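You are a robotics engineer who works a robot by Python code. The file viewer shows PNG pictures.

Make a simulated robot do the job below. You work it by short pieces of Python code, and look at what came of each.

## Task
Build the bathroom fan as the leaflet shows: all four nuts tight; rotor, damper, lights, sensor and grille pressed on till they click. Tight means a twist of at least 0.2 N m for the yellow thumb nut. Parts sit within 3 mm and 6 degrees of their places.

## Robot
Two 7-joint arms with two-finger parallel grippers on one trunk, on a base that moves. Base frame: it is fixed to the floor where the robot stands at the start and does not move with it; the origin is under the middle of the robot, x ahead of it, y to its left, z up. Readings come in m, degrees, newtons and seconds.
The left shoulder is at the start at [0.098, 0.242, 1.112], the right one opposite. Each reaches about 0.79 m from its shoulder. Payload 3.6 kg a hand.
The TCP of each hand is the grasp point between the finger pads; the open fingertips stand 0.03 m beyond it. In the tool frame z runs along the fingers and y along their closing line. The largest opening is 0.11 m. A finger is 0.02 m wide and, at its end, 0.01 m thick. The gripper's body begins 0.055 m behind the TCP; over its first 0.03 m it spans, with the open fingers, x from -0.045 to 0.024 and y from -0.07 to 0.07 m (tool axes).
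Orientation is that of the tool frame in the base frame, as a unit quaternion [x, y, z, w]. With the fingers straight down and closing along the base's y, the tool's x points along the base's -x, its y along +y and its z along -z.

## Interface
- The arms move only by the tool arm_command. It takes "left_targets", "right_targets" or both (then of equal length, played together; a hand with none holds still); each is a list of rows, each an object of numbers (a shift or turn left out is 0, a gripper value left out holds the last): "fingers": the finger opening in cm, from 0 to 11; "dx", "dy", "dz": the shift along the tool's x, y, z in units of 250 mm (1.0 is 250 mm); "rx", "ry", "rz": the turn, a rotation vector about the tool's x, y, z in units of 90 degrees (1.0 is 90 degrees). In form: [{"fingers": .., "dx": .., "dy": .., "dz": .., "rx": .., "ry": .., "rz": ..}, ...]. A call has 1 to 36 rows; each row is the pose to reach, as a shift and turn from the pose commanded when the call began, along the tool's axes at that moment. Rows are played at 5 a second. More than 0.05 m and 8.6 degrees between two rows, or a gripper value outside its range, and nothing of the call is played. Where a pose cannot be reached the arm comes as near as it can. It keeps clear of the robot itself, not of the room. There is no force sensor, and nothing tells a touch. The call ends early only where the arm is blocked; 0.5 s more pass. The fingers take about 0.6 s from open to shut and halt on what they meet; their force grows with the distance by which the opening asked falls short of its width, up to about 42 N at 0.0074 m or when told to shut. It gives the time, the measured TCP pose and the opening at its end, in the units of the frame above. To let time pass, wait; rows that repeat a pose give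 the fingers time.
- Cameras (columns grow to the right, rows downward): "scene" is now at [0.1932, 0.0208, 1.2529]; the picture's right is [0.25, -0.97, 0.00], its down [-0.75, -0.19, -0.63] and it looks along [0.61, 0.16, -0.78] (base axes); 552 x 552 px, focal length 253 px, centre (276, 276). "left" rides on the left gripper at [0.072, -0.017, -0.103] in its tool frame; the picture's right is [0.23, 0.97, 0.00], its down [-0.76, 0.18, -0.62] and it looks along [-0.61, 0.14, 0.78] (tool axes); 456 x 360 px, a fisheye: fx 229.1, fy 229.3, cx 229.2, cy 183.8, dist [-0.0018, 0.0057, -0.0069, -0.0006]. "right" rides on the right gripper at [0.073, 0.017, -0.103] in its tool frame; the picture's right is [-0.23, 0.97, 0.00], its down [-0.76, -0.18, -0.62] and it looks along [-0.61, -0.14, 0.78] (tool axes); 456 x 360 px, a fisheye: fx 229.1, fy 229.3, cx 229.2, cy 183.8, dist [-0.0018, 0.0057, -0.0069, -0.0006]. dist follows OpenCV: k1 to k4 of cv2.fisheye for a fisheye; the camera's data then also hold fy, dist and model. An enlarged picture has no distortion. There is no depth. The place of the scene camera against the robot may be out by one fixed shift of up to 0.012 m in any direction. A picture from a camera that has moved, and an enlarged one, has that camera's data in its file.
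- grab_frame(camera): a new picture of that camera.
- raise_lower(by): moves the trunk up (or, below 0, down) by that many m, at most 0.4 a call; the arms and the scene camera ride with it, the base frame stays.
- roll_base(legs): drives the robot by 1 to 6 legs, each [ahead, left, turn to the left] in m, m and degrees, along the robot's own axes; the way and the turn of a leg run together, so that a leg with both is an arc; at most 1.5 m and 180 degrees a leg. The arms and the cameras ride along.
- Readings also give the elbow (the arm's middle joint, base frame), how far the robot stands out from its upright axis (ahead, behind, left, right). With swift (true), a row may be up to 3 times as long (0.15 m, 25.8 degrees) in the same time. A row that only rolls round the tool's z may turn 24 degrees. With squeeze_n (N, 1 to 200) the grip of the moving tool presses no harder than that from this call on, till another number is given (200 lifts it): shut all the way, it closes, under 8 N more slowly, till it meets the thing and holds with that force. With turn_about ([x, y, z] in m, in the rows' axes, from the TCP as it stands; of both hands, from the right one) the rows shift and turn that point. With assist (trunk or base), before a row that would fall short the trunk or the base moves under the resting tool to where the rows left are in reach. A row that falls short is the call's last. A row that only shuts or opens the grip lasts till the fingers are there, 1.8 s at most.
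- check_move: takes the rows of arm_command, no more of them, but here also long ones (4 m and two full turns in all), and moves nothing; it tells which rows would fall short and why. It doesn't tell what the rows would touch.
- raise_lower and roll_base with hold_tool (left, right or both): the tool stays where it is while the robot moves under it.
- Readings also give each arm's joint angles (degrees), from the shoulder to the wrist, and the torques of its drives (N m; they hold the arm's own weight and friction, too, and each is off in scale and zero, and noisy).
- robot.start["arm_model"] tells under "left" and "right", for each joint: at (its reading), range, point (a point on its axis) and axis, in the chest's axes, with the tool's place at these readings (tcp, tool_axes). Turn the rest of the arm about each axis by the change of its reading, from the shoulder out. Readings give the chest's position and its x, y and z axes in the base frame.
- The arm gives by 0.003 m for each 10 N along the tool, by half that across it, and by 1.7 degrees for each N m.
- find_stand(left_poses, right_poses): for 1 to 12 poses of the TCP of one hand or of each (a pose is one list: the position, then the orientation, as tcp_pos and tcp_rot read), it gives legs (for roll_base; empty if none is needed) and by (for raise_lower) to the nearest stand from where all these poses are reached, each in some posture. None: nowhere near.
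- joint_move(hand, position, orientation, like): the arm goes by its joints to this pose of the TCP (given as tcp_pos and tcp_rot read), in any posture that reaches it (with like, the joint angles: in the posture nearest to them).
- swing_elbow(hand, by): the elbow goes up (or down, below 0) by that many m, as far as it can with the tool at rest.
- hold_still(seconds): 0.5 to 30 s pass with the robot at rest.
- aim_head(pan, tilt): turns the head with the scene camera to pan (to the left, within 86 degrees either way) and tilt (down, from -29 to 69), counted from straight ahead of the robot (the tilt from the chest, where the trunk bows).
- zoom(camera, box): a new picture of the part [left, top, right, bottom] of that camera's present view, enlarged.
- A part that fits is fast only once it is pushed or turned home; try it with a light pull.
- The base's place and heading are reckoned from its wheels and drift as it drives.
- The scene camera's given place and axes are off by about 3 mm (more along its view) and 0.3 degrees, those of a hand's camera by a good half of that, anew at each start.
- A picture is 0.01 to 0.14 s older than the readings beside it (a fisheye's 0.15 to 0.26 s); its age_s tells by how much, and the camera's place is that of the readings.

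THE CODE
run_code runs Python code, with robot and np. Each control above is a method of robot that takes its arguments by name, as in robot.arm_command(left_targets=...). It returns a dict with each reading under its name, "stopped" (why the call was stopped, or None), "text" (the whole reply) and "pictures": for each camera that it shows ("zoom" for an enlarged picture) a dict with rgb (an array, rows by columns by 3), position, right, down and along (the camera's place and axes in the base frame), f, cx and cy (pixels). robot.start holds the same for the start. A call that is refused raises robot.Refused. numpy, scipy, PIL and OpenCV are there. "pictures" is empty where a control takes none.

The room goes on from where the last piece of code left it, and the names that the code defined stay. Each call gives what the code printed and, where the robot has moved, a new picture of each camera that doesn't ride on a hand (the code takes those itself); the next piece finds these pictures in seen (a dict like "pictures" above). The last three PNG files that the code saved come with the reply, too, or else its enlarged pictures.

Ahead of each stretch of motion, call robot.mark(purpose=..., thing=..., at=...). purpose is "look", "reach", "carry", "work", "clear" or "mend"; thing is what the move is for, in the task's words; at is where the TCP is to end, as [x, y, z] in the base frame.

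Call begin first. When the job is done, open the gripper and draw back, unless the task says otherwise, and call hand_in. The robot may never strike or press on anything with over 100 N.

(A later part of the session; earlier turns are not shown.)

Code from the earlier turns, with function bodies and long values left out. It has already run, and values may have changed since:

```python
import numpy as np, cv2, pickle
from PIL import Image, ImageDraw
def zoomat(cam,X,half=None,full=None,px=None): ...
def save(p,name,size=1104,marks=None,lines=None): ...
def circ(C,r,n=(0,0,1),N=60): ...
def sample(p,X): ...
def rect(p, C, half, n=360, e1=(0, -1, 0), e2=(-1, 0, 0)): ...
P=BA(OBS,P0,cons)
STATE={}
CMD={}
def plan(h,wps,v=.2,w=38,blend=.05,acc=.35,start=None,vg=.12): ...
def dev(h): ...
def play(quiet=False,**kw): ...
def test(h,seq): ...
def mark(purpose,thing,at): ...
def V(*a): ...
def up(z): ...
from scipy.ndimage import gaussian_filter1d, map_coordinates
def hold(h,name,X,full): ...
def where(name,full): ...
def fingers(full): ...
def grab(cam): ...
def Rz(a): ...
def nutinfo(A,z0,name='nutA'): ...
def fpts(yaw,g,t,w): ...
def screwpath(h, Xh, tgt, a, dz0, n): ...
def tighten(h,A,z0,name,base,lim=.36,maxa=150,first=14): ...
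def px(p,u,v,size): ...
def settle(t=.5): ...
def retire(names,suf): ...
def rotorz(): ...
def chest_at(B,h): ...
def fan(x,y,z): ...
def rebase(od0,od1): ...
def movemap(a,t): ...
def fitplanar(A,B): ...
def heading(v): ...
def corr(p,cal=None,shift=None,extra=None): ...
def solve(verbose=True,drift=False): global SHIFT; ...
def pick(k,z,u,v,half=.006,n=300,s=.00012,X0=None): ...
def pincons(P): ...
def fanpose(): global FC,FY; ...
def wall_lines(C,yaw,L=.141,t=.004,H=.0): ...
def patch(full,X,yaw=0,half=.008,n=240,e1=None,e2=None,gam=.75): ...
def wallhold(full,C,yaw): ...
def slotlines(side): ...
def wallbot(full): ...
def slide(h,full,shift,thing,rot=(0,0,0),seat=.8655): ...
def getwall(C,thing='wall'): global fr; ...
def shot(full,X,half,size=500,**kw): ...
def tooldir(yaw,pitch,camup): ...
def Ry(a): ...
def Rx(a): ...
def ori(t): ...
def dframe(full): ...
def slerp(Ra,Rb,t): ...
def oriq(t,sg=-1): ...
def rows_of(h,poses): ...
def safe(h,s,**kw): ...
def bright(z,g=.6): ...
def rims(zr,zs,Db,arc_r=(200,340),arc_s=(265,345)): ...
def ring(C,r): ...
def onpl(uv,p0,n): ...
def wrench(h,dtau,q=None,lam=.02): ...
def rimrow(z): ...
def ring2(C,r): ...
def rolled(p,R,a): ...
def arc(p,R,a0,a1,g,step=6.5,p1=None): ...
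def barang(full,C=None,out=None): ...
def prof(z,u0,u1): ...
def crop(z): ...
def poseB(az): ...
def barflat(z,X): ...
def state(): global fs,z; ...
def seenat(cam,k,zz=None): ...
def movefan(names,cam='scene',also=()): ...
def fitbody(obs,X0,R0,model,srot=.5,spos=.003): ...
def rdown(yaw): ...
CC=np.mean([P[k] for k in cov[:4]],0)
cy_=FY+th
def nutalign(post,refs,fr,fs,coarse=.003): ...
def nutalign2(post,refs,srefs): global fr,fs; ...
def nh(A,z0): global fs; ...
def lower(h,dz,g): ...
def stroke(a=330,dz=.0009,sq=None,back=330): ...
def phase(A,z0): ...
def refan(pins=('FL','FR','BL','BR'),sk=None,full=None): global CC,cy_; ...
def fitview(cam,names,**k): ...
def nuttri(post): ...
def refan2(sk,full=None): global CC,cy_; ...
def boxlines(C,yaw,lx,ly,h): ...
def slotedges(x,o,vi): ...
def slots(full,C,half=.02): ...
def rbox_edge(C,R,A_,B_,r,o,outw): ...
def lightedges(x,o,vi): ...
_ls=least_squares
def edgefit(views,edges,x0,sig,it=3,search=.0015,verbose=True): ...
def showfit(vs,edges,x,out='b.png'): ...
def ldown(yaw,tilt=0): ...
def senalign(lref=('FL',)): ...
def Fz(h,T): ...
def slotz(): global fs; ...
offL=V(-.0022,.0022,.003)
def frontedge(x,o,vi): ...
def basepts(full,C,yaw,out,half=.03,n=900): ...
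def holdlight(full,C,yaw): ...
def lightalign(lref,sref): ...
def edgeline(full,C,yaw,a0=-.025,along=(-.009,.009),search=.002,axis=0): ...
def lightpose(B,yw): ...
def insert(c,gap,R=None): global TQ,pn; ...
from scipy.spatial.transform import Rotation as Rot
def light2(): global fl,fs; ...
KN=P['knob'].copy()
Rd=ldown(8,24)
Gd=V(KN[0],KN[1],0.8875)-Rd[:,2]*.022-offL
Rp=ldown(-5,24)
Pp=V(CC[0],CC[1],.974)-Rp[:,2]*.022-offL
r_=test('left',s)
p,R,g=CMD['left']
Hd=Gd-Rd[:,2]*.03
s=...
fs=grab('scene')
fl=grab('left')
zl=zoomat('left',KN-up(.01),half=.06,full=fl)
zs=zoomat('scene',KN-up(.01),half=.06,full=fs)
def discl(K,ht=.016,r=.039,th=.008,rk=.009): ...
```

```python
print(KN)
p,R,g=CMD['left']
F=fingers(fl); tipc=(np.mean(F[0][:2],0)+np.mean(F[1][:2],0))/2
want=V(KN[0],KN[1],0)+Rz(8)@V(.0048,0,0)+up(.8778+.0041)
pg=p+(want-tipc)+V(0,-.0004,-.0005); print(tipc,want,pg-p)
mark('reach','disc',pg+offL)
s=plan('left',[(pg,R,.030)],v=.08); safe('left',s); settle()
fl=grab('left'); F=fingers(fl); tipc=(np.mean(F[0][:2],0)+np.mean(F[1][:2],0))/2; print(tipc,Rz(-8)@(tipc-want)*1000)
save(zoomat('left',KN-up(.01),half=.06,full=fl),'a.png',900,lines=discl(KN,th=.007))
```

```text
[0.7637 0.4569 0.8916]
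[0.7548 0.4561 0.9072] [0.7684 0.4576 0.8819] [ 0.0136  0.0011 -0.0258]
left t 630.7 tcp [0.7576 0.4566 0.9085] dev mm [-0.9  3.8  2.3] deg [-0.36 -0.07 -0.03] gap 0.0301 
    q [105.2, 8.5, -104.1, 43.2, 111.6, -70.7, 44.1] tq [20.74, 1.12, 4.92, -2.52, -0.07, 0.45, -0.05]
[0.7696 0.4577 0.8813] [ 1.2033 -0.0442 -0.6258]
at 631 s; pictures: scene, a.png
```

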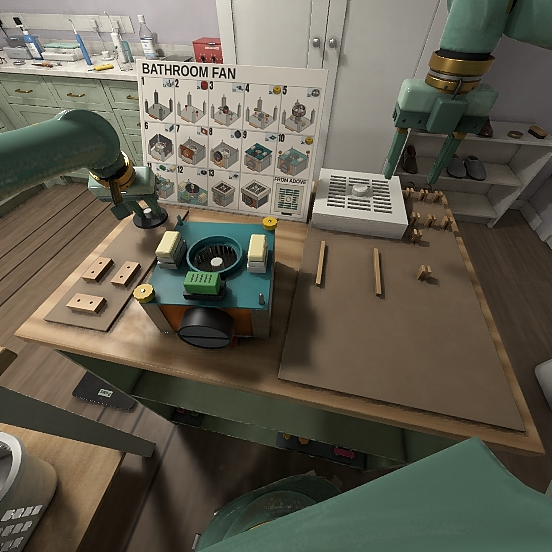

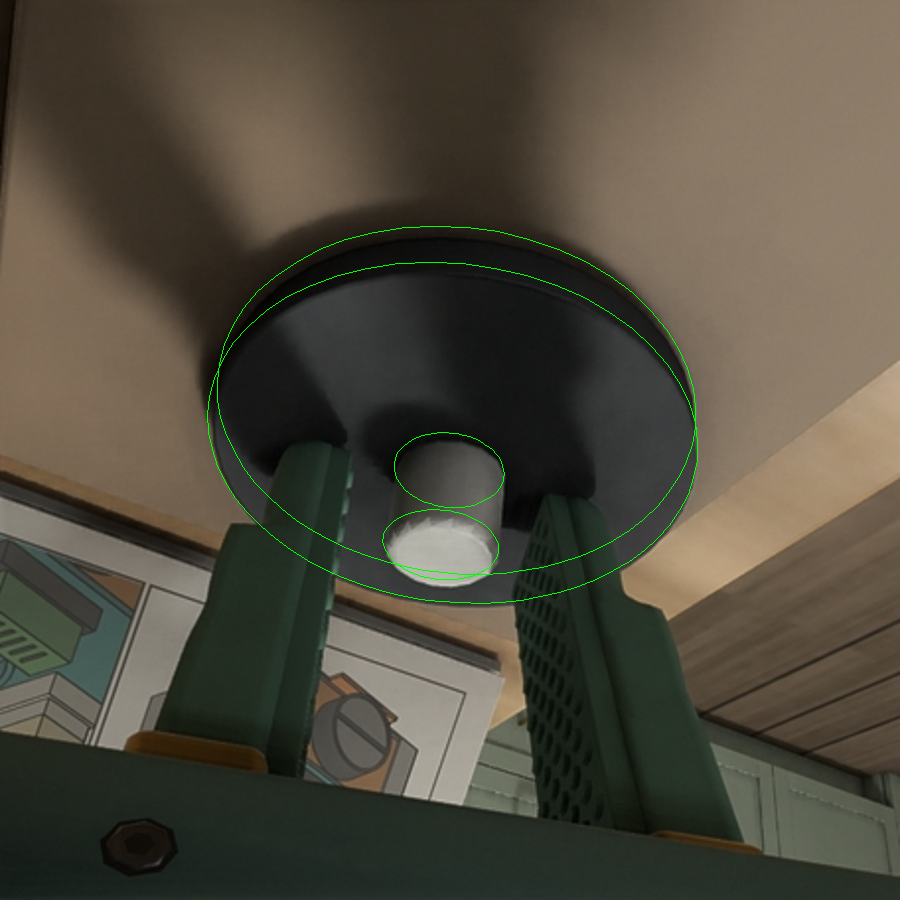

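```python
p,R,g=CMD['left']
play(left=[(p,R,0.)],squeeze_n=25); settle(); print(dev('left'),STATE['left_finger_gap'])
fl=grab('left'); fs=grab('scene')
def rimpts(z,C,r,N=(0,0,1),arcs=((0,360),),search=.002,step=6):
    N=np.array(N,float); e1=np.cross(V(0,1,0),N); e1/=np.linalg.norm(e1); e2=np.cross(N,e1); o=corr(z)['position']; out=[]
    s=np.linspace(-search,search,81)
    for a0,a1 in arcs:
        for a in np.arange(a0,a1,step):
            aa=np.radians(a+np.linspace(-1.5,1.5,5)); U=np.cos(aa)[:,None]*e1+np.sin(aa)[:,None]*e2
            Q=C+(r+s)[:,None,None]*U[None]
            im=np.sqrt(sample(z,Q).astype(float).mean(1)+4); g=np.linalg.norm(gaussian_filter1d(im,3,axis=0,order=1),axis=1); j=4+g[4:-4].argmax()
            d=C+(r+s[j])*U[2]-o; out.append((o,d/np.linalg.norm(d),g[j],a))
    return out
def rimfit(obs,C,r,free_r=False,free_t=False,sz=1.,st=5.):
    O=np.array([o[0] for o in obs]); D=np.array([o[1] for o in obs])
    def res(x):
        N=V(np.radians(x[4])*free_t,np.radians(x[5])*free_t,1); N/=np.linalg.norm(N); c=C+x[:3]*1e-3
        t=((c-O)@N)/(D@N); X=O+D*t[:,None]; return np.r_[(np.linalg.norm(X-c,axis=1)-(r+x[3]*1e-3*free_r))*1e4,x[2]/sz,x[3]*.01,x[4]/st,x[5]/st]
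    q=_ls(res,np.zeros(6),loss='cauchy',f_scale=1.5)
    return C+q.x[:3]*1e-3,r+q.x[3]*1e-3*free_r,q.x[4:]*free_t,np.median(abs(q.fun[:-4]))/10
DT=KN-up(.016)
zl=zoomat('left',KN-up(.01),half=.06,full=fl); zs=zoomat('scene',KN-up(.01),half=.06,full=fs)
save(zl,'a.png',900,lines=discl(KN,th=.007)); save(zs,'b.png',900,lines=discl(KN,th=.007))
```

```text
left t 632.3 tcp [0.7561 0.4566 0.9101] dev mm [-2.4  3.8  3.9] deg [-0.26  0.05 -0.  ] gap 0.0168 
    q [105.2, 8.5, -104.0, 43.0, 111.6, -70.8, 44.1] tq [19.36, 0.91, 4.15, -2.19, 0.06, 0.28, 0.0]
(array([-2.5419,  3.74  ,  3.9419]), array([-0.2605,  0.0494, -0.0008])) 0.0168
at 633 s; pictures: scene, a.png, b.png
```

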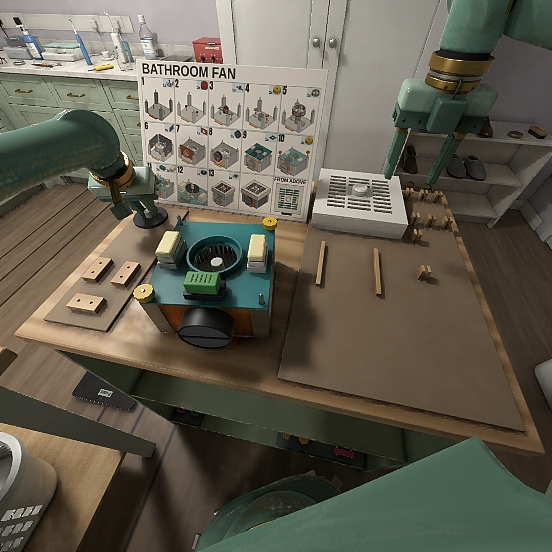

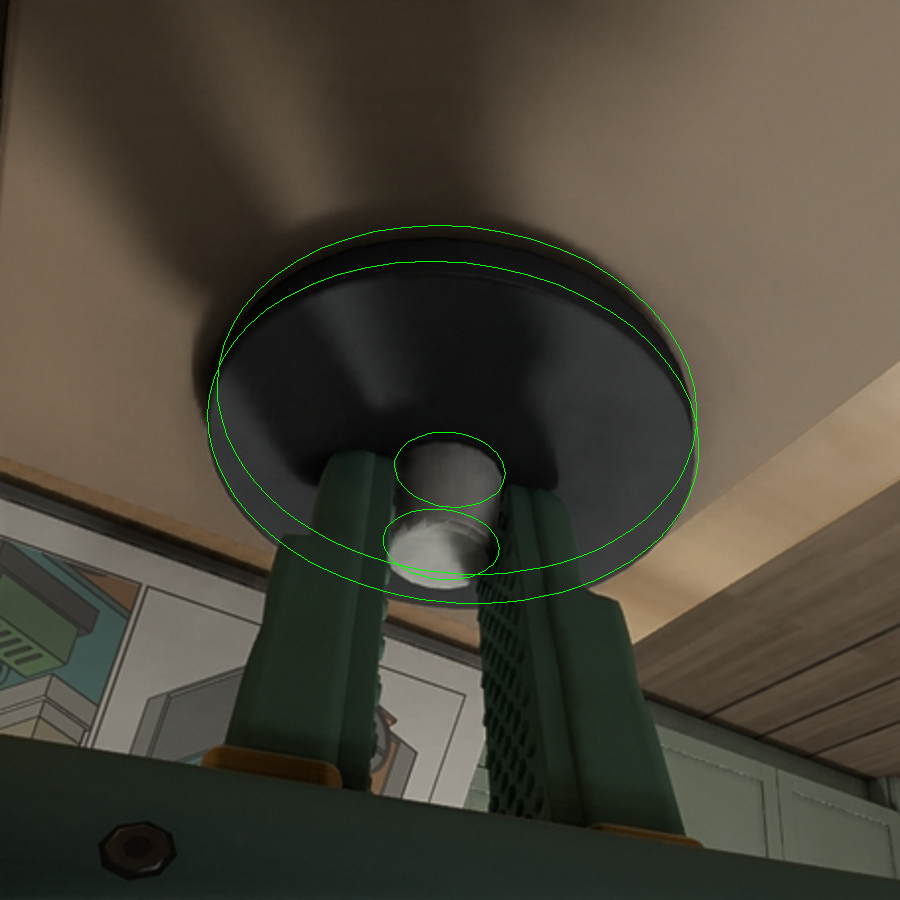

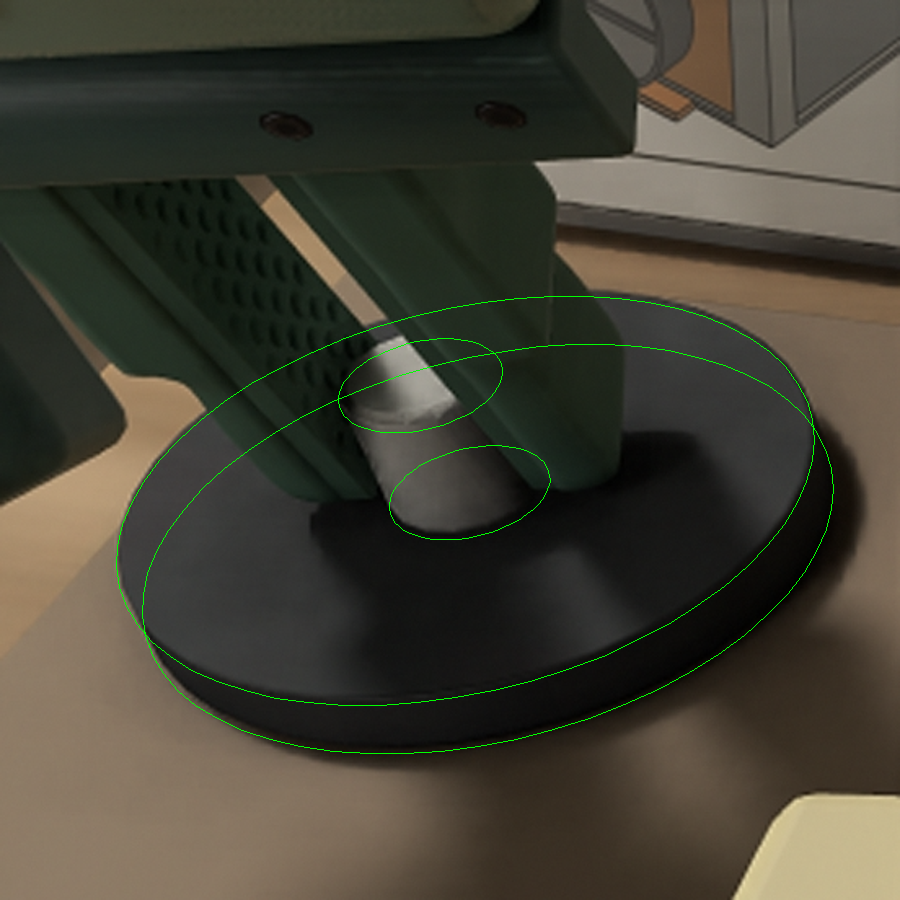

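```python
ob=rimpts(zl,DT+V(.001,0,0),.0388,arcs=((70,110),(125,235),(265,305)),search=.0025)
C_,r_,t_,q_=rimfit(ob,DT,.0388,free_r=True,sz=.3); print('left',C_,r_,q_)
ob2=rimpts(zs,DT+V(.001,0,0),.0388,arcs=((-40,5),(110,300)),search=.002)
C2_,r2_,t2_,q2_=rimfit(ob2,DT,.0388,free_r=True,sz=.3); print('scene',C2_,r2_,q2_)
RD=.0385
C_,r_,t_,q_=rimfit(ob,DT,RD,sz=3); print('left fixed r',C_,q_)
C2_,r_,t_,q_=rimfit(ob2,DT,RD,sz=3); print('scene fixed r',C2_,q_)
```

```text
left [0.7655 0.4573 0.8756] 0.03920946912723522 0.05364348162730653
scene [0.7649 0.4575 0.8756] 0.03900668703325945 0.1129366320784149
left fixed r [0.7635 0.4567 0.8774] 0.05235914276947168
scene fixed r [0.7587 0.4533 0.8804] 0.11057651942016773
at 633 s; pictures: none, as the robot has not moved
```

```python
RD=.039
C_,r_,t_,q_=rimfit(ob,DT,RD,sz=3); print(C_,q_)
hold('left','disc',C_,fl); hold('left','discn',C_+up(.03),fl)
p,R,g=CMD['left']; pm=np.array(STATE['left_tcp_pos'])
dy=-13; Rp=Rz(dy)@R; rel=Rz(dy)@(C_-pm)
DTt=V(CC[0],CC[1],.9655+.007+.005)
H=DTt-rel-V(-.002,.0025,.0035)
mark('carry','disc',DTt-rel)
s=plan('left',[(p+up(.05),R,0.),(V(.70,.41,1.055),slerp(R,Rp,.3),0.),(V(H[0]+.005,H[1]+.01,1.06),Rp,0.),(H+up(.02),Rp,0.),(H,Rp,0.)],v=.2,blend=.03)
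print(len(s),H); print(np.round([x[0] for x in s],3))
safe('left',s); settle(); print(dev('left'))
fs=grab('scene'); fl=grab('left')
D_=where('disc',fl); print(D_,(where('discn',fl)-D_)/.03)
RT=V(CC[0],CC[1],.9655)
L=[circ(D_,RD),circ(D_-up(.007),RD),circ(RT,.04),circ(RT,.043)]
zl=zoomat('left',RT,half=.06,full=fl); zs=zoomat('scene',RT,half=.06,full=fs)
save(zl,'a.png',900,lines=L); save(zs,'b.png',900,lines=L)
```

```text
[0.7649 0.4571 0.8761] 0.053189125232715184
14 [0.5537 0.2441 1.008 ]
[[0.759 0.453 0.913]
 [0.758 0.453 0.933]
 [0.752 0.448 0.965]
 [0.735 0.435 0.997]
 [0.716 0.422 1.028]
 [0.694 0.403 1.052]
 [0.669 0.375 1.056]
 [0.643 0.347 1.057]
 [0.617 0.319 1.058]
 [0.592 0.29  1.059]
 [0.566 0.262 1.059]
 [0.555 0.246 1.035]
 [0.554 0.244 1.015]
 [0.554 0.244 1.008]]
left t 635.9 tcp [0.5513 0.2474 1.0104] dev mm [-2.4  3.3  2.4] deg [-0.04 -0.11  0.39] gap 0.0168 
    q [132.8, 14.4, -106.8, 110.8, 112.0, -75.2, 93.6] tq [14.21, 2.56, 6.7, -3.84, -0.25, 0.23, -0.05]
(array([-3.2417,  3.4464,  2.2055]), array([-0.1848, -0.3244,  0.4755]))
[0.559  0.2473 0.977 ] [-0.0057 -0.0045  1.    ]
at 636 s; pictures: scene, a.png, b.png
```

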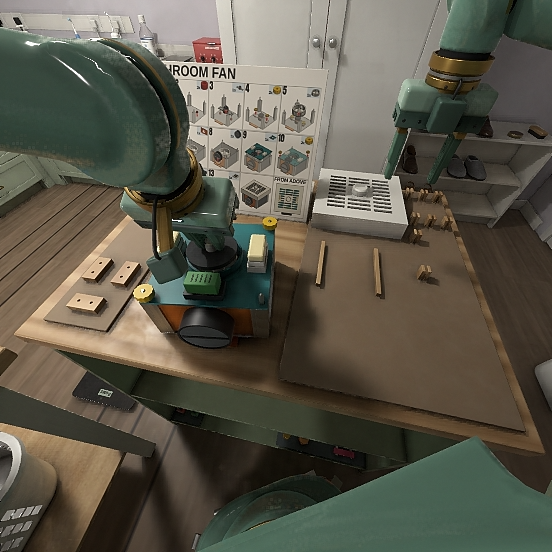

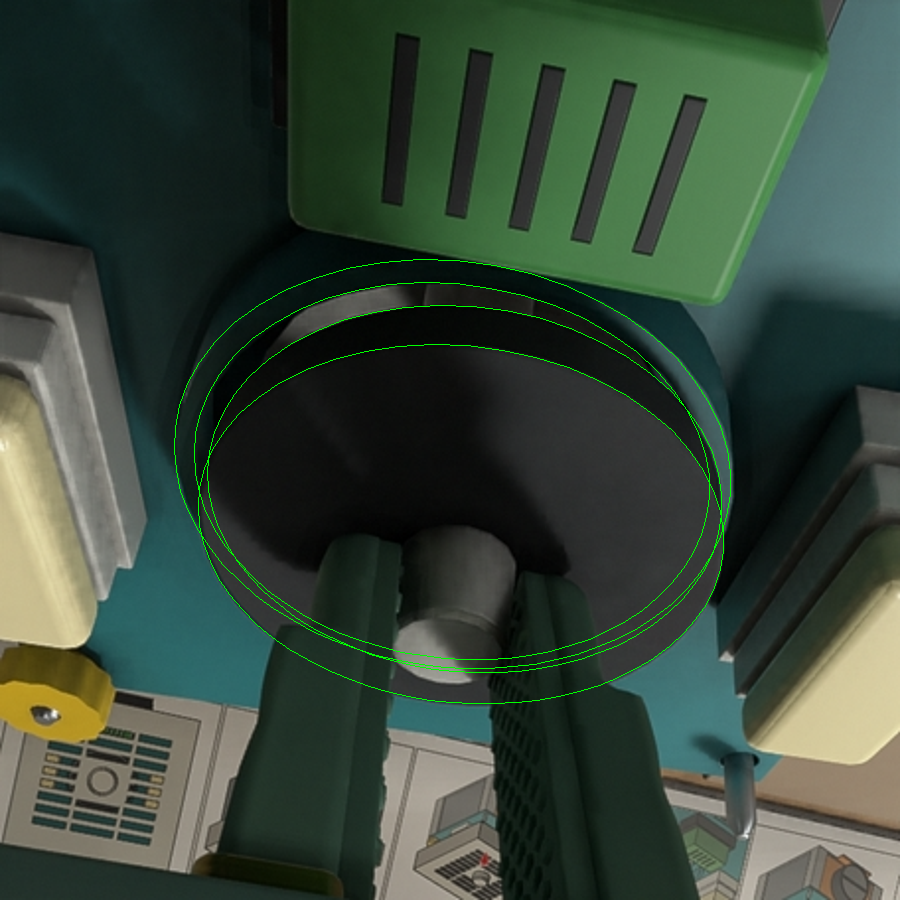

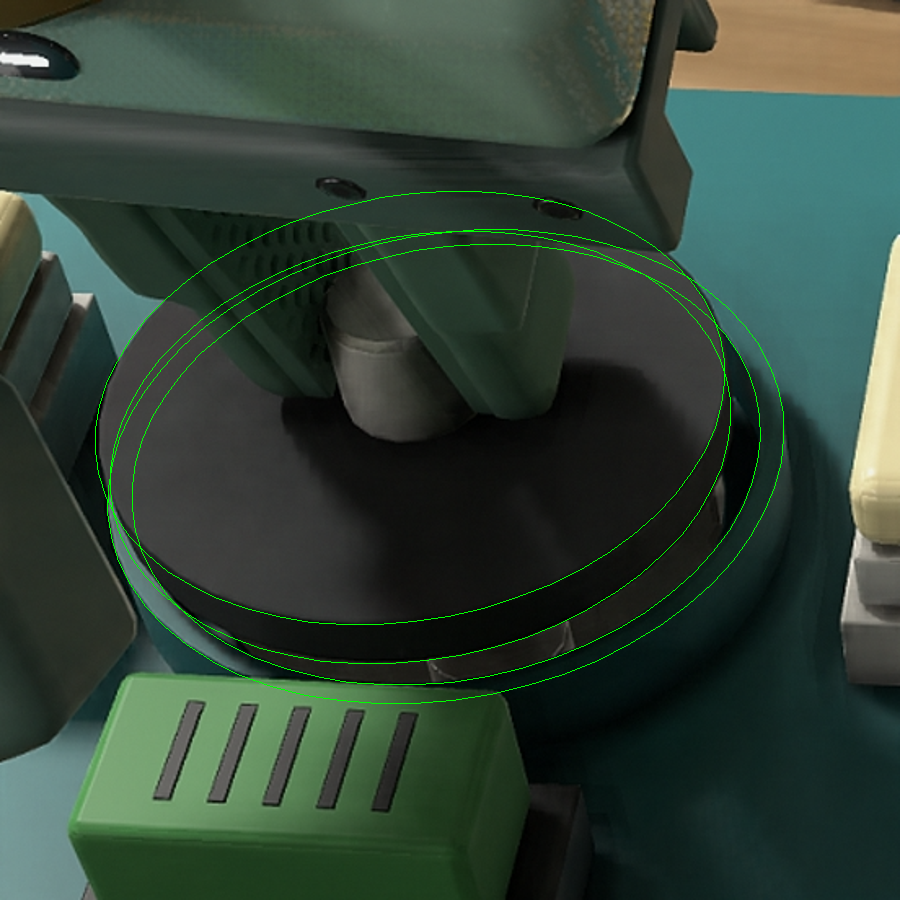

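```python
print(fl['position'])
def discring():
    global zl,zs
    D_=where('disc',fl); N=(where('discn',fl)-D_)/.03
    zl=zoomat('left',RT,half=.06,full=fl); zs=zoomat('scene',RT,half=.06,full=fs)
    out=[]
    for z in (zs,zl):
        a=rect(z,RT,.05,700).astype(float); a=(255*(a/np.percentile(a,90)).clip(0,1)**.5).astype(np.uint8).copy()
        for r in (.04,.043):
            for t in np.arange(0,360,2): a[int(350-r/.05*350*np.cos(np.radians(t))),int(350-r/.05*350*np.sin(np.radians(t)))]=(255,0,0)
        o=corr(z)['position']
        for h in (0,.007):
            for X in circ(D_-N*h,RD,N,180):
                Y=o+(X-o)*(RT[2]-o[2])/(X[2]-o[2])-RT; i,j=int(350-Y[0]/.05*350),int(350-Y[1]/.05*350)
                if 0<=i<700 and 0<=j<700: a[i,j]=(0,255,0)
        out.append(a)
    Image.fromarray(np.hstack(out)).save('a.png')
    print('disc-ring',np.round((D_-N*.007-RT)*1000,2),np.round(np.degrees(N[:2]),2)); return D_,N
D_,N=discring()
ob=rimpts(zs,RT,.04,arcs=((125,172),(195,250)),search=.0012,step=4); print('ring inner scene',rimfit(ob,RT,.04,sz=.01))
ob=rimpts(zl,RT,.04,arcs=((125,235),),search=.0012,step=4); print('ring inner left',rimfit(ob,RT,.04,sz=.01))
ob=rimpts(zs,D_,RD,arcs=((85,110),(130,300)),search=.0012,step=4); print('disc scene',rimfit(ob,D_,RD,sz=.3))
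```

```text
[0.4414 0.2399 1.0755]
disc-ring [-1.58  2.19  4.47] [-0.33 -0.26]
ring inner scene (array([0.5609, 0.2451, 0.9655]), np.float64(0.04), array([0., 0.]), np.float64(0.045857931596619134))
ring inner left (array([0.5607, 0.2455, 0.9655]), np.float64(0.04), array([0., 0.]), np.float64(0.04835824682515588))
disc scene (array([0.5594, 0.247 , 0.9769]), np.float64(0.039), array([0., 0.]), np.float64(0.09037852765952578))
at 636 s; pictures: a.png
```

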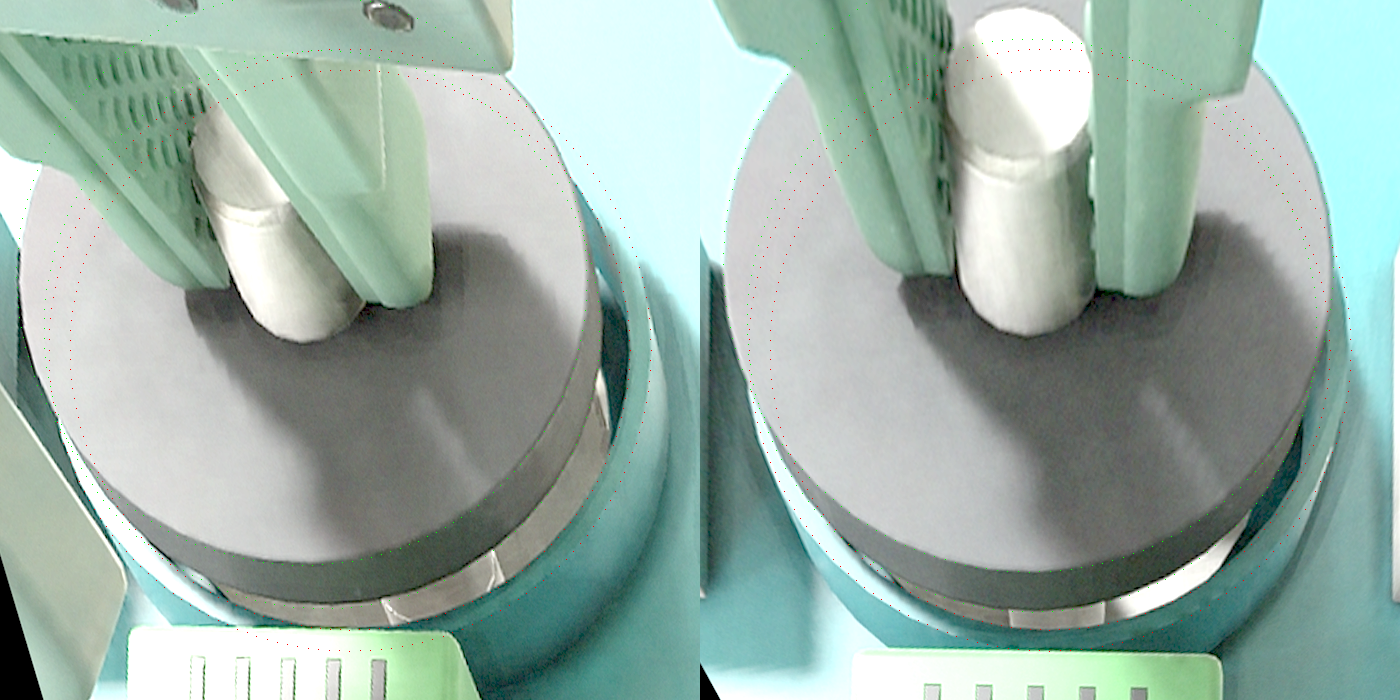

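```python
p,R,g=CMD['left']
c=V(.0015,-.0018,-.0032)
mark('carry','disc',np.array(STATE['left_tcp_pos'])+c)
play(left=[(p+c*V(1,1,.5),R,0.),(p+c,R,0.)],quiet=True); settle(); print(dev('left'))
fs=grab('scene'); fl=grab('left'); D_,N=discring()
ob=rimpts(zs,RT,.04,arcs=((195,250),),search=.0008,step=4); print('ring inner scene',rimfit(ob,RT,.04,sz=.01))
ob=rimpts(zs,D_,RD,arcs=((85,110),(130,300)),search=.0012,step=4); print('disc scene',rimfit(ob,D_,RD,sz=.3), D_)
```

```text
(array([-3.3417,  3.7464,  2.6055]), array([-0.1848, -0.3244,  0.4755]))
disc-ring [ 1.22 -0.48  2.03] [-0.36 -0.26]
ring inner scene (array([0.5608, 0.2452, 0.9655]), np.float64(0.04), array([0., 0.]), np.float64(0.024683097077184135))
disc scene (array([0.5615, 0.2446, 0.9742]), np.float64(0.039), array([0., 0.]), np.float64(0.10639538314064985)) [0.5618 0.2446 0.9745]
at 638 s; pictures: scene, a.png
```

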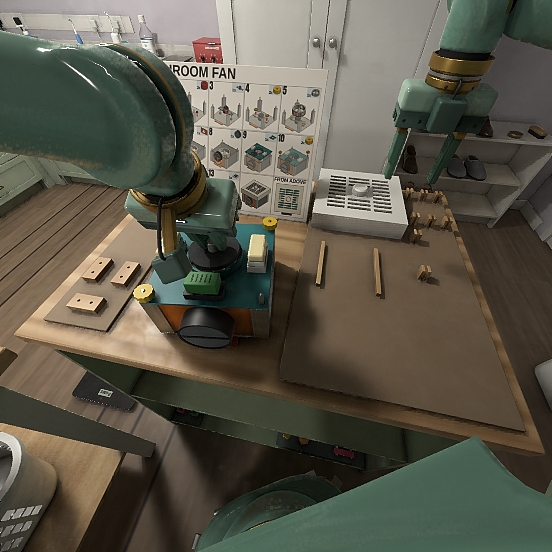

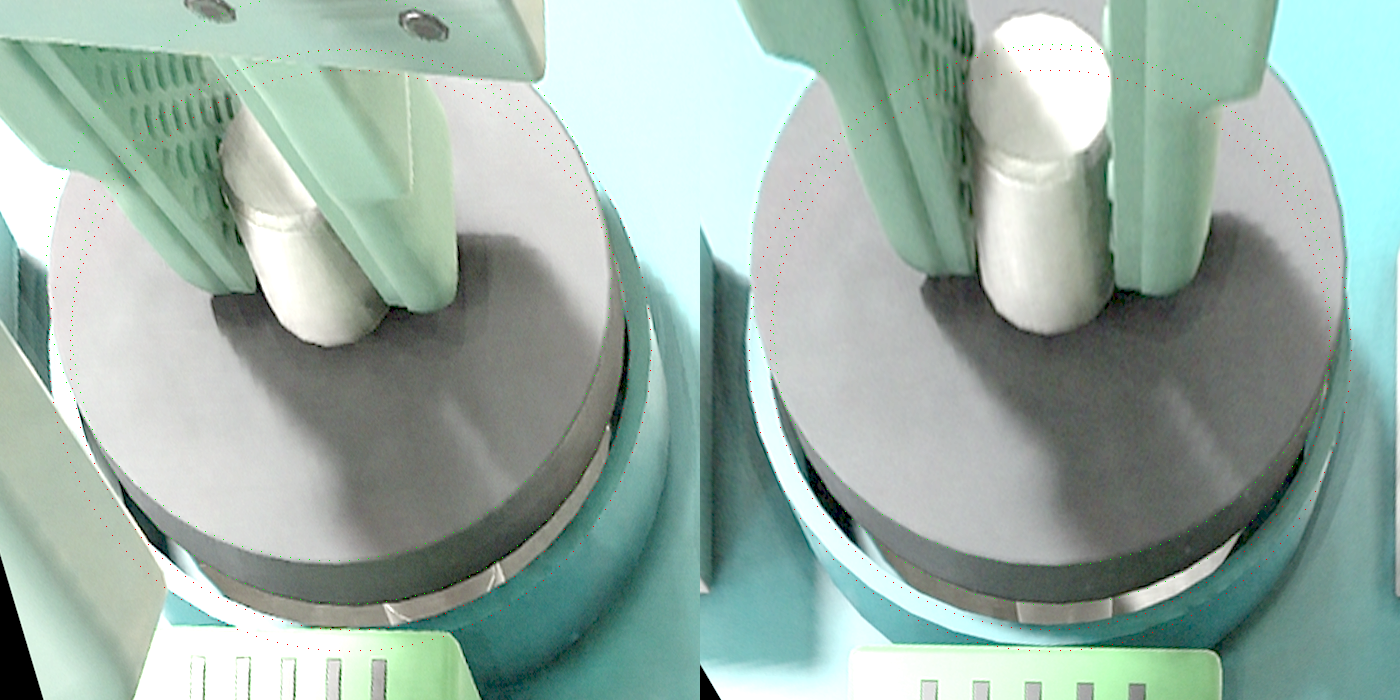

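```python
p,R,g=CMD['left']; TQ=np.array(STATE['left_joint torques']); z0=STATE['left_tcp_pos'][2]
pc=p+V(-.0008,.0005,0)
mark('carry','disc',np.array(STATE['left_tcp_pos'])-up(.014))
play(left=[(pc-up(a),R,0.) for a in (.0007,.003,.006)],quiet=True)
print(dev('left')[0],Fz('left',TQ),(z0-STATE['left_tcp_pos'][2])*1000)
if z0-STATE['left_tcp_pos'][2]>.0038:
    play(left=[(pc-up(a),R,0.) for a in (.010,.0135,.0158)],quiet=True)
    print(dev('left')[0],Fz('left',TQ),(z0-STATE['left_tcp_pos'][2])*1000)
settle(); fs=grab('scene'); fl=grab('left'); D_,N=discring()
```

```text
[-2.4417  3.0464  4.0055] [-0.4 -1.5 -0.5] 4.6000000000001595
[-3.6417  2.6464  5.8055] [-1.6 -0.3 -6.6] 12.600000000000055
disc-ring [ -1.18  -0.7  -10.73] [-0.38 -0.22]
at 640 s; pictures: scene, a.png
```

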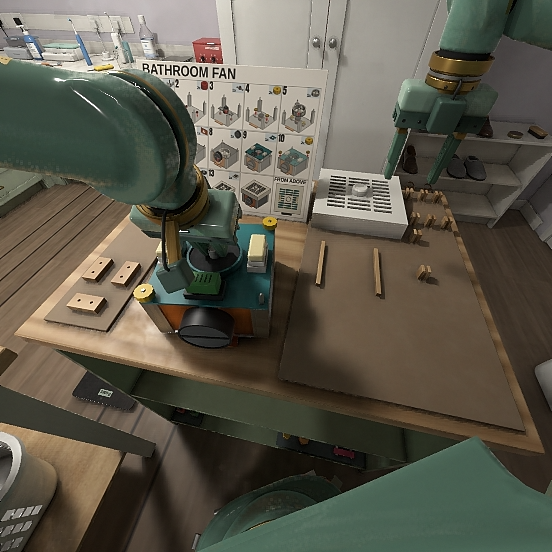

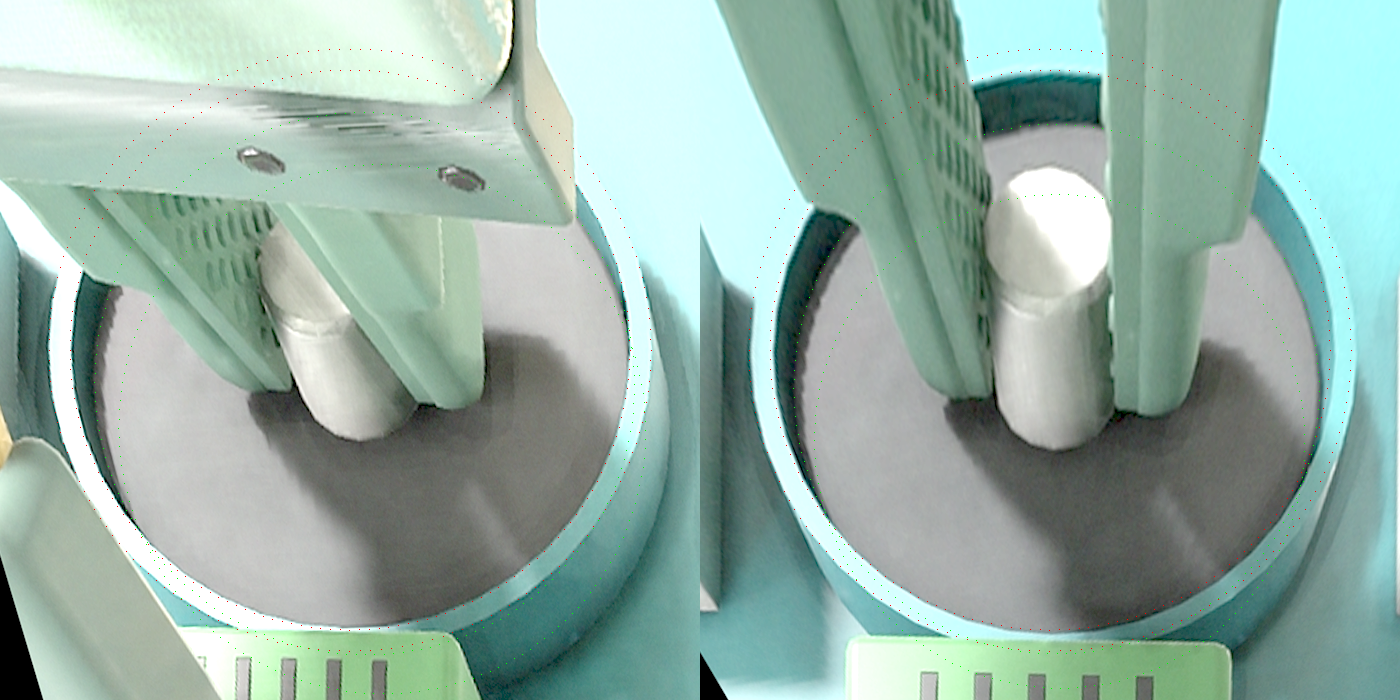

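```python
def grille_edges(x,o,vi,which=None):
    C=V(x[0],x[1],x[2]); R=Rz(x[3]); a=x[4]/2; h=x[5]
    if len(x)>6: R=Rot.from_rotvec([x[6],x[7],0]).as_matrix()@R
    E=[]; lo=R.T@(o-C)
    for nm,n,t in (('n',V(-1,0,0),V(0,1,0)),('f',V(1,0,0),V(0,1,0)),('l',V(0,1,0),V(1,0,0)),('r',V(0,-1,0),V(1,0,0))):
        for lvl in (0,1):
            if lvl and lo@n<a+.02: continue
            segs=SEG[vi].get(nm+str(lvl),[])
            for s0,s1 in segs:
                E.append((C+R@(n*a+t*s0-up(h*lvl)),C+R@(n*a+t*s1-up(h*lvl)),0))
    return E
zg=zoomat('scene',V(.835,-.04,.90),half=.15,full=fs)
SEG=[{'n0':[(-.09,0),(0,.09)],'n1':[(-.09,0),(0,.09)],'f0':[(-.04,.02),(.02,.09)],'l0':[(-.09,0),(0,.09)],'r0':[(-.09,0),(0,.09)]}]
gx=edgefit([zg],grille_edges,[.835,-.039,.910,-9.3,.2,.043],[.003,.003,.0005,1,.003,.002],search=.002,it=4)
GC=V(*gx[:3]); GY=gx[3]
save(zg,'a.png',1000,lines=boxlines(GC,GY,gx[4],gx[4],gx[5])+[circ(GC,.018),circ(GC+up(.015),.018)])
print(CMD['right'],dev('right'), [ (j['range']) for j in robot.start['arm_model']['left']['joints']] if 'joints' in robot.start['arm_model']['left'] else robot.start['arm_model']['left'].keys())
p,R,g=CMD['left']
for yw_,tp in ((-50,V(.44,.43,.99)),(-65,V(.48,.45,.99)),(-80,V(.53,.46,.99))):
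    Rk=ldown(yw_,32)
    s=plan('left',[(p+up(.075),R,.03),(V(tp[0]+.02,tp[1]-.03,1.07),slerp(R,Rk,.85),.09),(tp,Rk,.1)],v=.2,blend=.04); print(yw_,len(s),test('left',s))
```

```text
fit [834.32 -38.79 909.99  -9.25 201.95  41.55] res [0.05 0.03 0.01 0.07 0.01 0.02 0.01 0.05 0.01 0.  ]
(array([ 0.6986, -0.075 ,  1.05  ]), array([[ 0.9865, -0.1633,  0.0079],
       [-0.1633, -0.9866, -0.    ],
       [ 0.0078, -0.0013, -1.    ]]), np.float64(0.06)) (array([1.405 , 2.9478, 2.3   ]), array([0.1051, 0.3264, 0.111 ])) dict_keys(['at', 'range', 'point', 'axis', 'slides', 'tcp', 'tool_axes'])
-50 12 every row is in reach
-65 14 every row is in reach
-80 16 every row is in reach
at 640 s; pictures: scene, a.png
```

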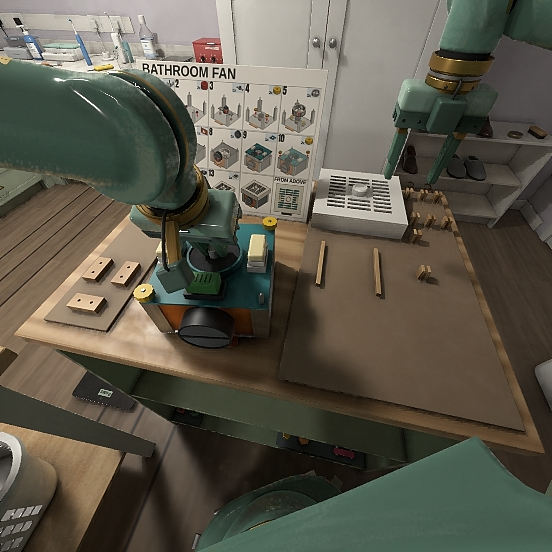

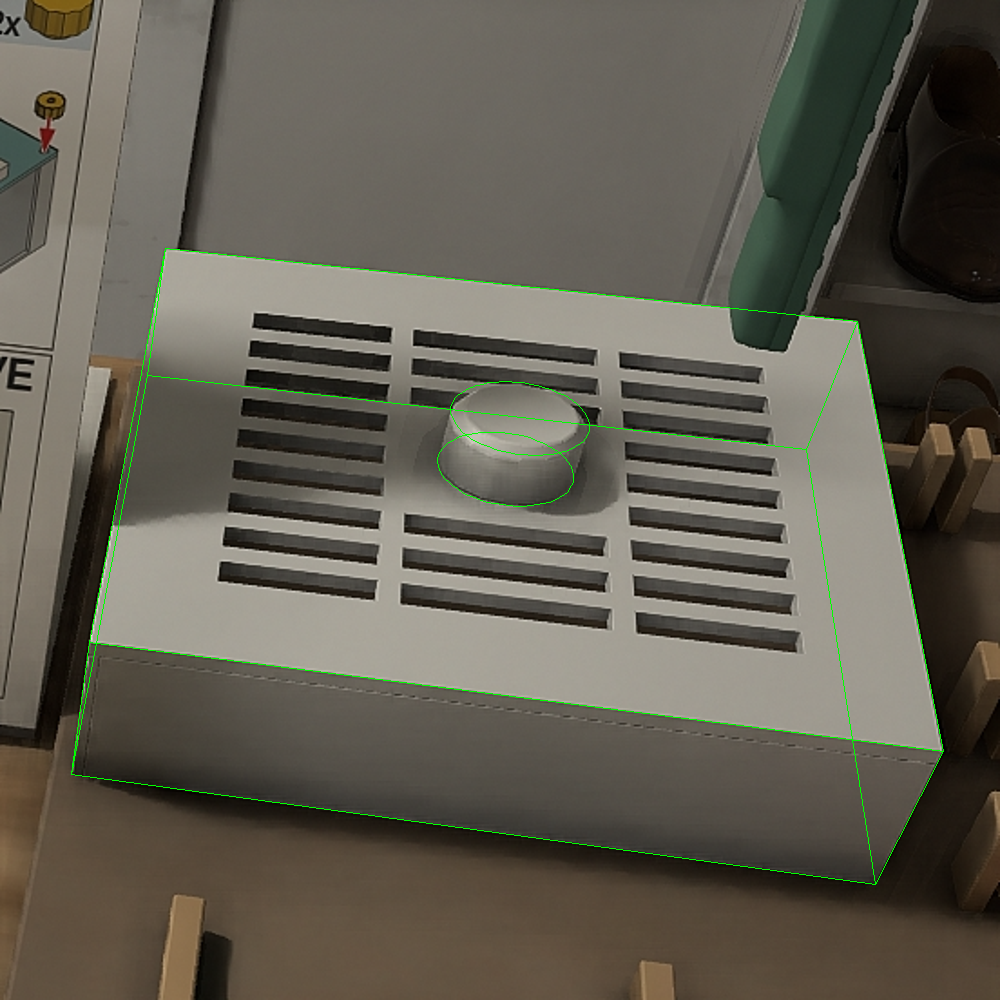

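```python
print(robot.start['arm_model']['left']['range'],STATE['left_joint angles'],STATE['right_joint angles'])
offR=V(.002,.001,.001)
pr,Rr,gr_=CMD['right']
Rg=rdown(GY+180); print(np.round(Rg,4))
Gg=V(GC[0],GC[1],.942)-offR
Rq=rdown(cy_+180); Pq=V(CC[0],CC[1],1.0255)-offR
s=plan('right',[(Gg+up(.04),Rg,.056),(Gg,Rg,.056),(Gg+V(0,-.005,.06),Rg,0.),(V(.67,-.02,1.08),Rq,0.),(Pq+up(.055),Rq,0.),(Pq-up(.015),Rq,0.)],v=.24,blend=.01)
print(len(s),test('right',s))
```

```text
[[-66.0, 170.0], [-23.0, 147.0], [-147.0, 147.0], [2.0, 144.0], [-164.0, 164.0], [-164.0, 164.0], [-172.0, 172.0]] [131.1, 13.8, -107.8, 111.0, 109.1, -74.1, 94.7] [129.9, 61.4, -102.4, 95.3, -119.9, 124.9, 19.2]
[[ 0.987  -0.1607  0.0079]
 [-0.1607 -0.987   0.    ]
 [ 0.0078 -0.0013 -1.    ]]
21 right hand would fall short: row 18, 19, 20, 21 (row 18: the arm would meet the other arm; short by 0.022 m and 0.0 degrees; another posture of the arm reaches the last pose; with assist the robot looks for a place from which the rows are in reach)
at 640 s; pictures: scene
```

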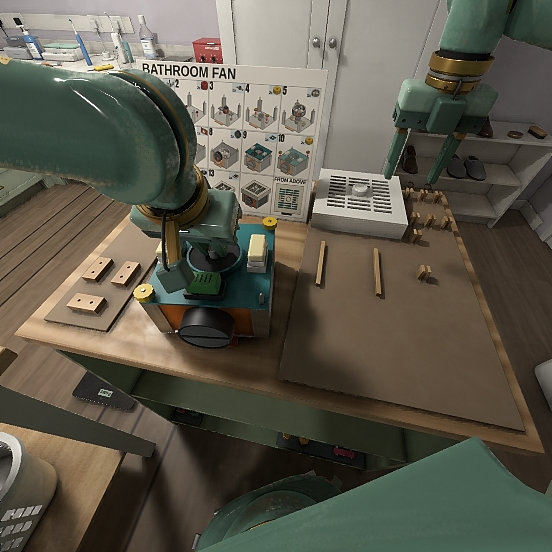

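```python
p,R,g=CMD['left']
mark('clear','disc',p+up(.07))
play(left=[(p+up(.0015),R,.032)],quiet=True,squeeze_n=200)
p,R,g=CMD['left']
tp=V(.47,.45,.99); Rk=ldown(-62,32)
sl=plan('left',[(p+up(.075),R,.032),(V(tp[0]+.03,tp[1]-.05,1.07),slerp(R,Rk,.85),.09),(tp,Rk,.1)],v=.2,blend=.04)
Hg=Gg+up(.026)
sr=plan('right',[(V(Hg[0]-.02,Hg[1]-.005,1.02),Rg,.058),(Hg,Rg,.058)],v=.12,blend=.04)
print(len(sl),len(sr)); a=test('left',sl); b=test('right',sr); print(a,b); assert 'every row' in a and 'every row' in b
n=max(len(sl),len(sr)); sr=[CMD['right']]*(n-len(sr))+sr; sl=sl+[sl[-1]]*(n-len(sl))
mark('reach','grille',Hg+offR)
play(left=sl,right=sr); settle(); print(dev('left'),dev('right'))
fs=grab('scene'); fl=grab('left'); fr=grab('right')
Image.fromarray(np.hstack([fl['rgb'],fr['rgb']])).resize((1824,720),Image.LANCZOS).save('a.png')
z=robot.zoom(camera='scene',box=[140,168,250,222])['pictures']['zoom']
Image.fromarray(z['rgb']).resize((1500,int(1500*z['rgb'].shape[0]/z['rgb'].shape[1])),Image.LANCZOS).save('b.png')
save(zoomat('scene',RT,half=.13,full=fs),'c.png',900)
```

```text
14 9
every row is in reach every row is in reach
left t 644.9 tcp [0.4671 0.4535 0.9929] dev mm [-2.9  3.5  2.9] deg [-0.37 -0.01  0.14] gap 0.0995 
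    q [106.8, 65.1, -86.5, 116.8, 134.5, -80.4, -9.5] tq [11.76, -0.47, 7.54, -1.64, 0.27, 0.58, -0.04]
right t 644.9 tcp [ 0.834  -0.0378  0.9667] dev mm [ 1.7  2.  -0.3] deg [ 0.11  0.33 -0.04] gap 0.0584 
    q [112.6, 38.4, -101.5, 51.0, -116.3, 110.4, 5.5] tq [17.12, -1.94, 4.63, -1.34, 0.07, -0.07, -0.11]
(array([-2.9,  3.5,  2.9]), array([-0.3711, -0.0078,  0.1442])) (array([ 1.5834,  2.1875, -0.4   ]), array([ 0.1051,  0.3266, -0.0397]))
at 645 s; pictures: scene, a.png, b.png, c.png
```

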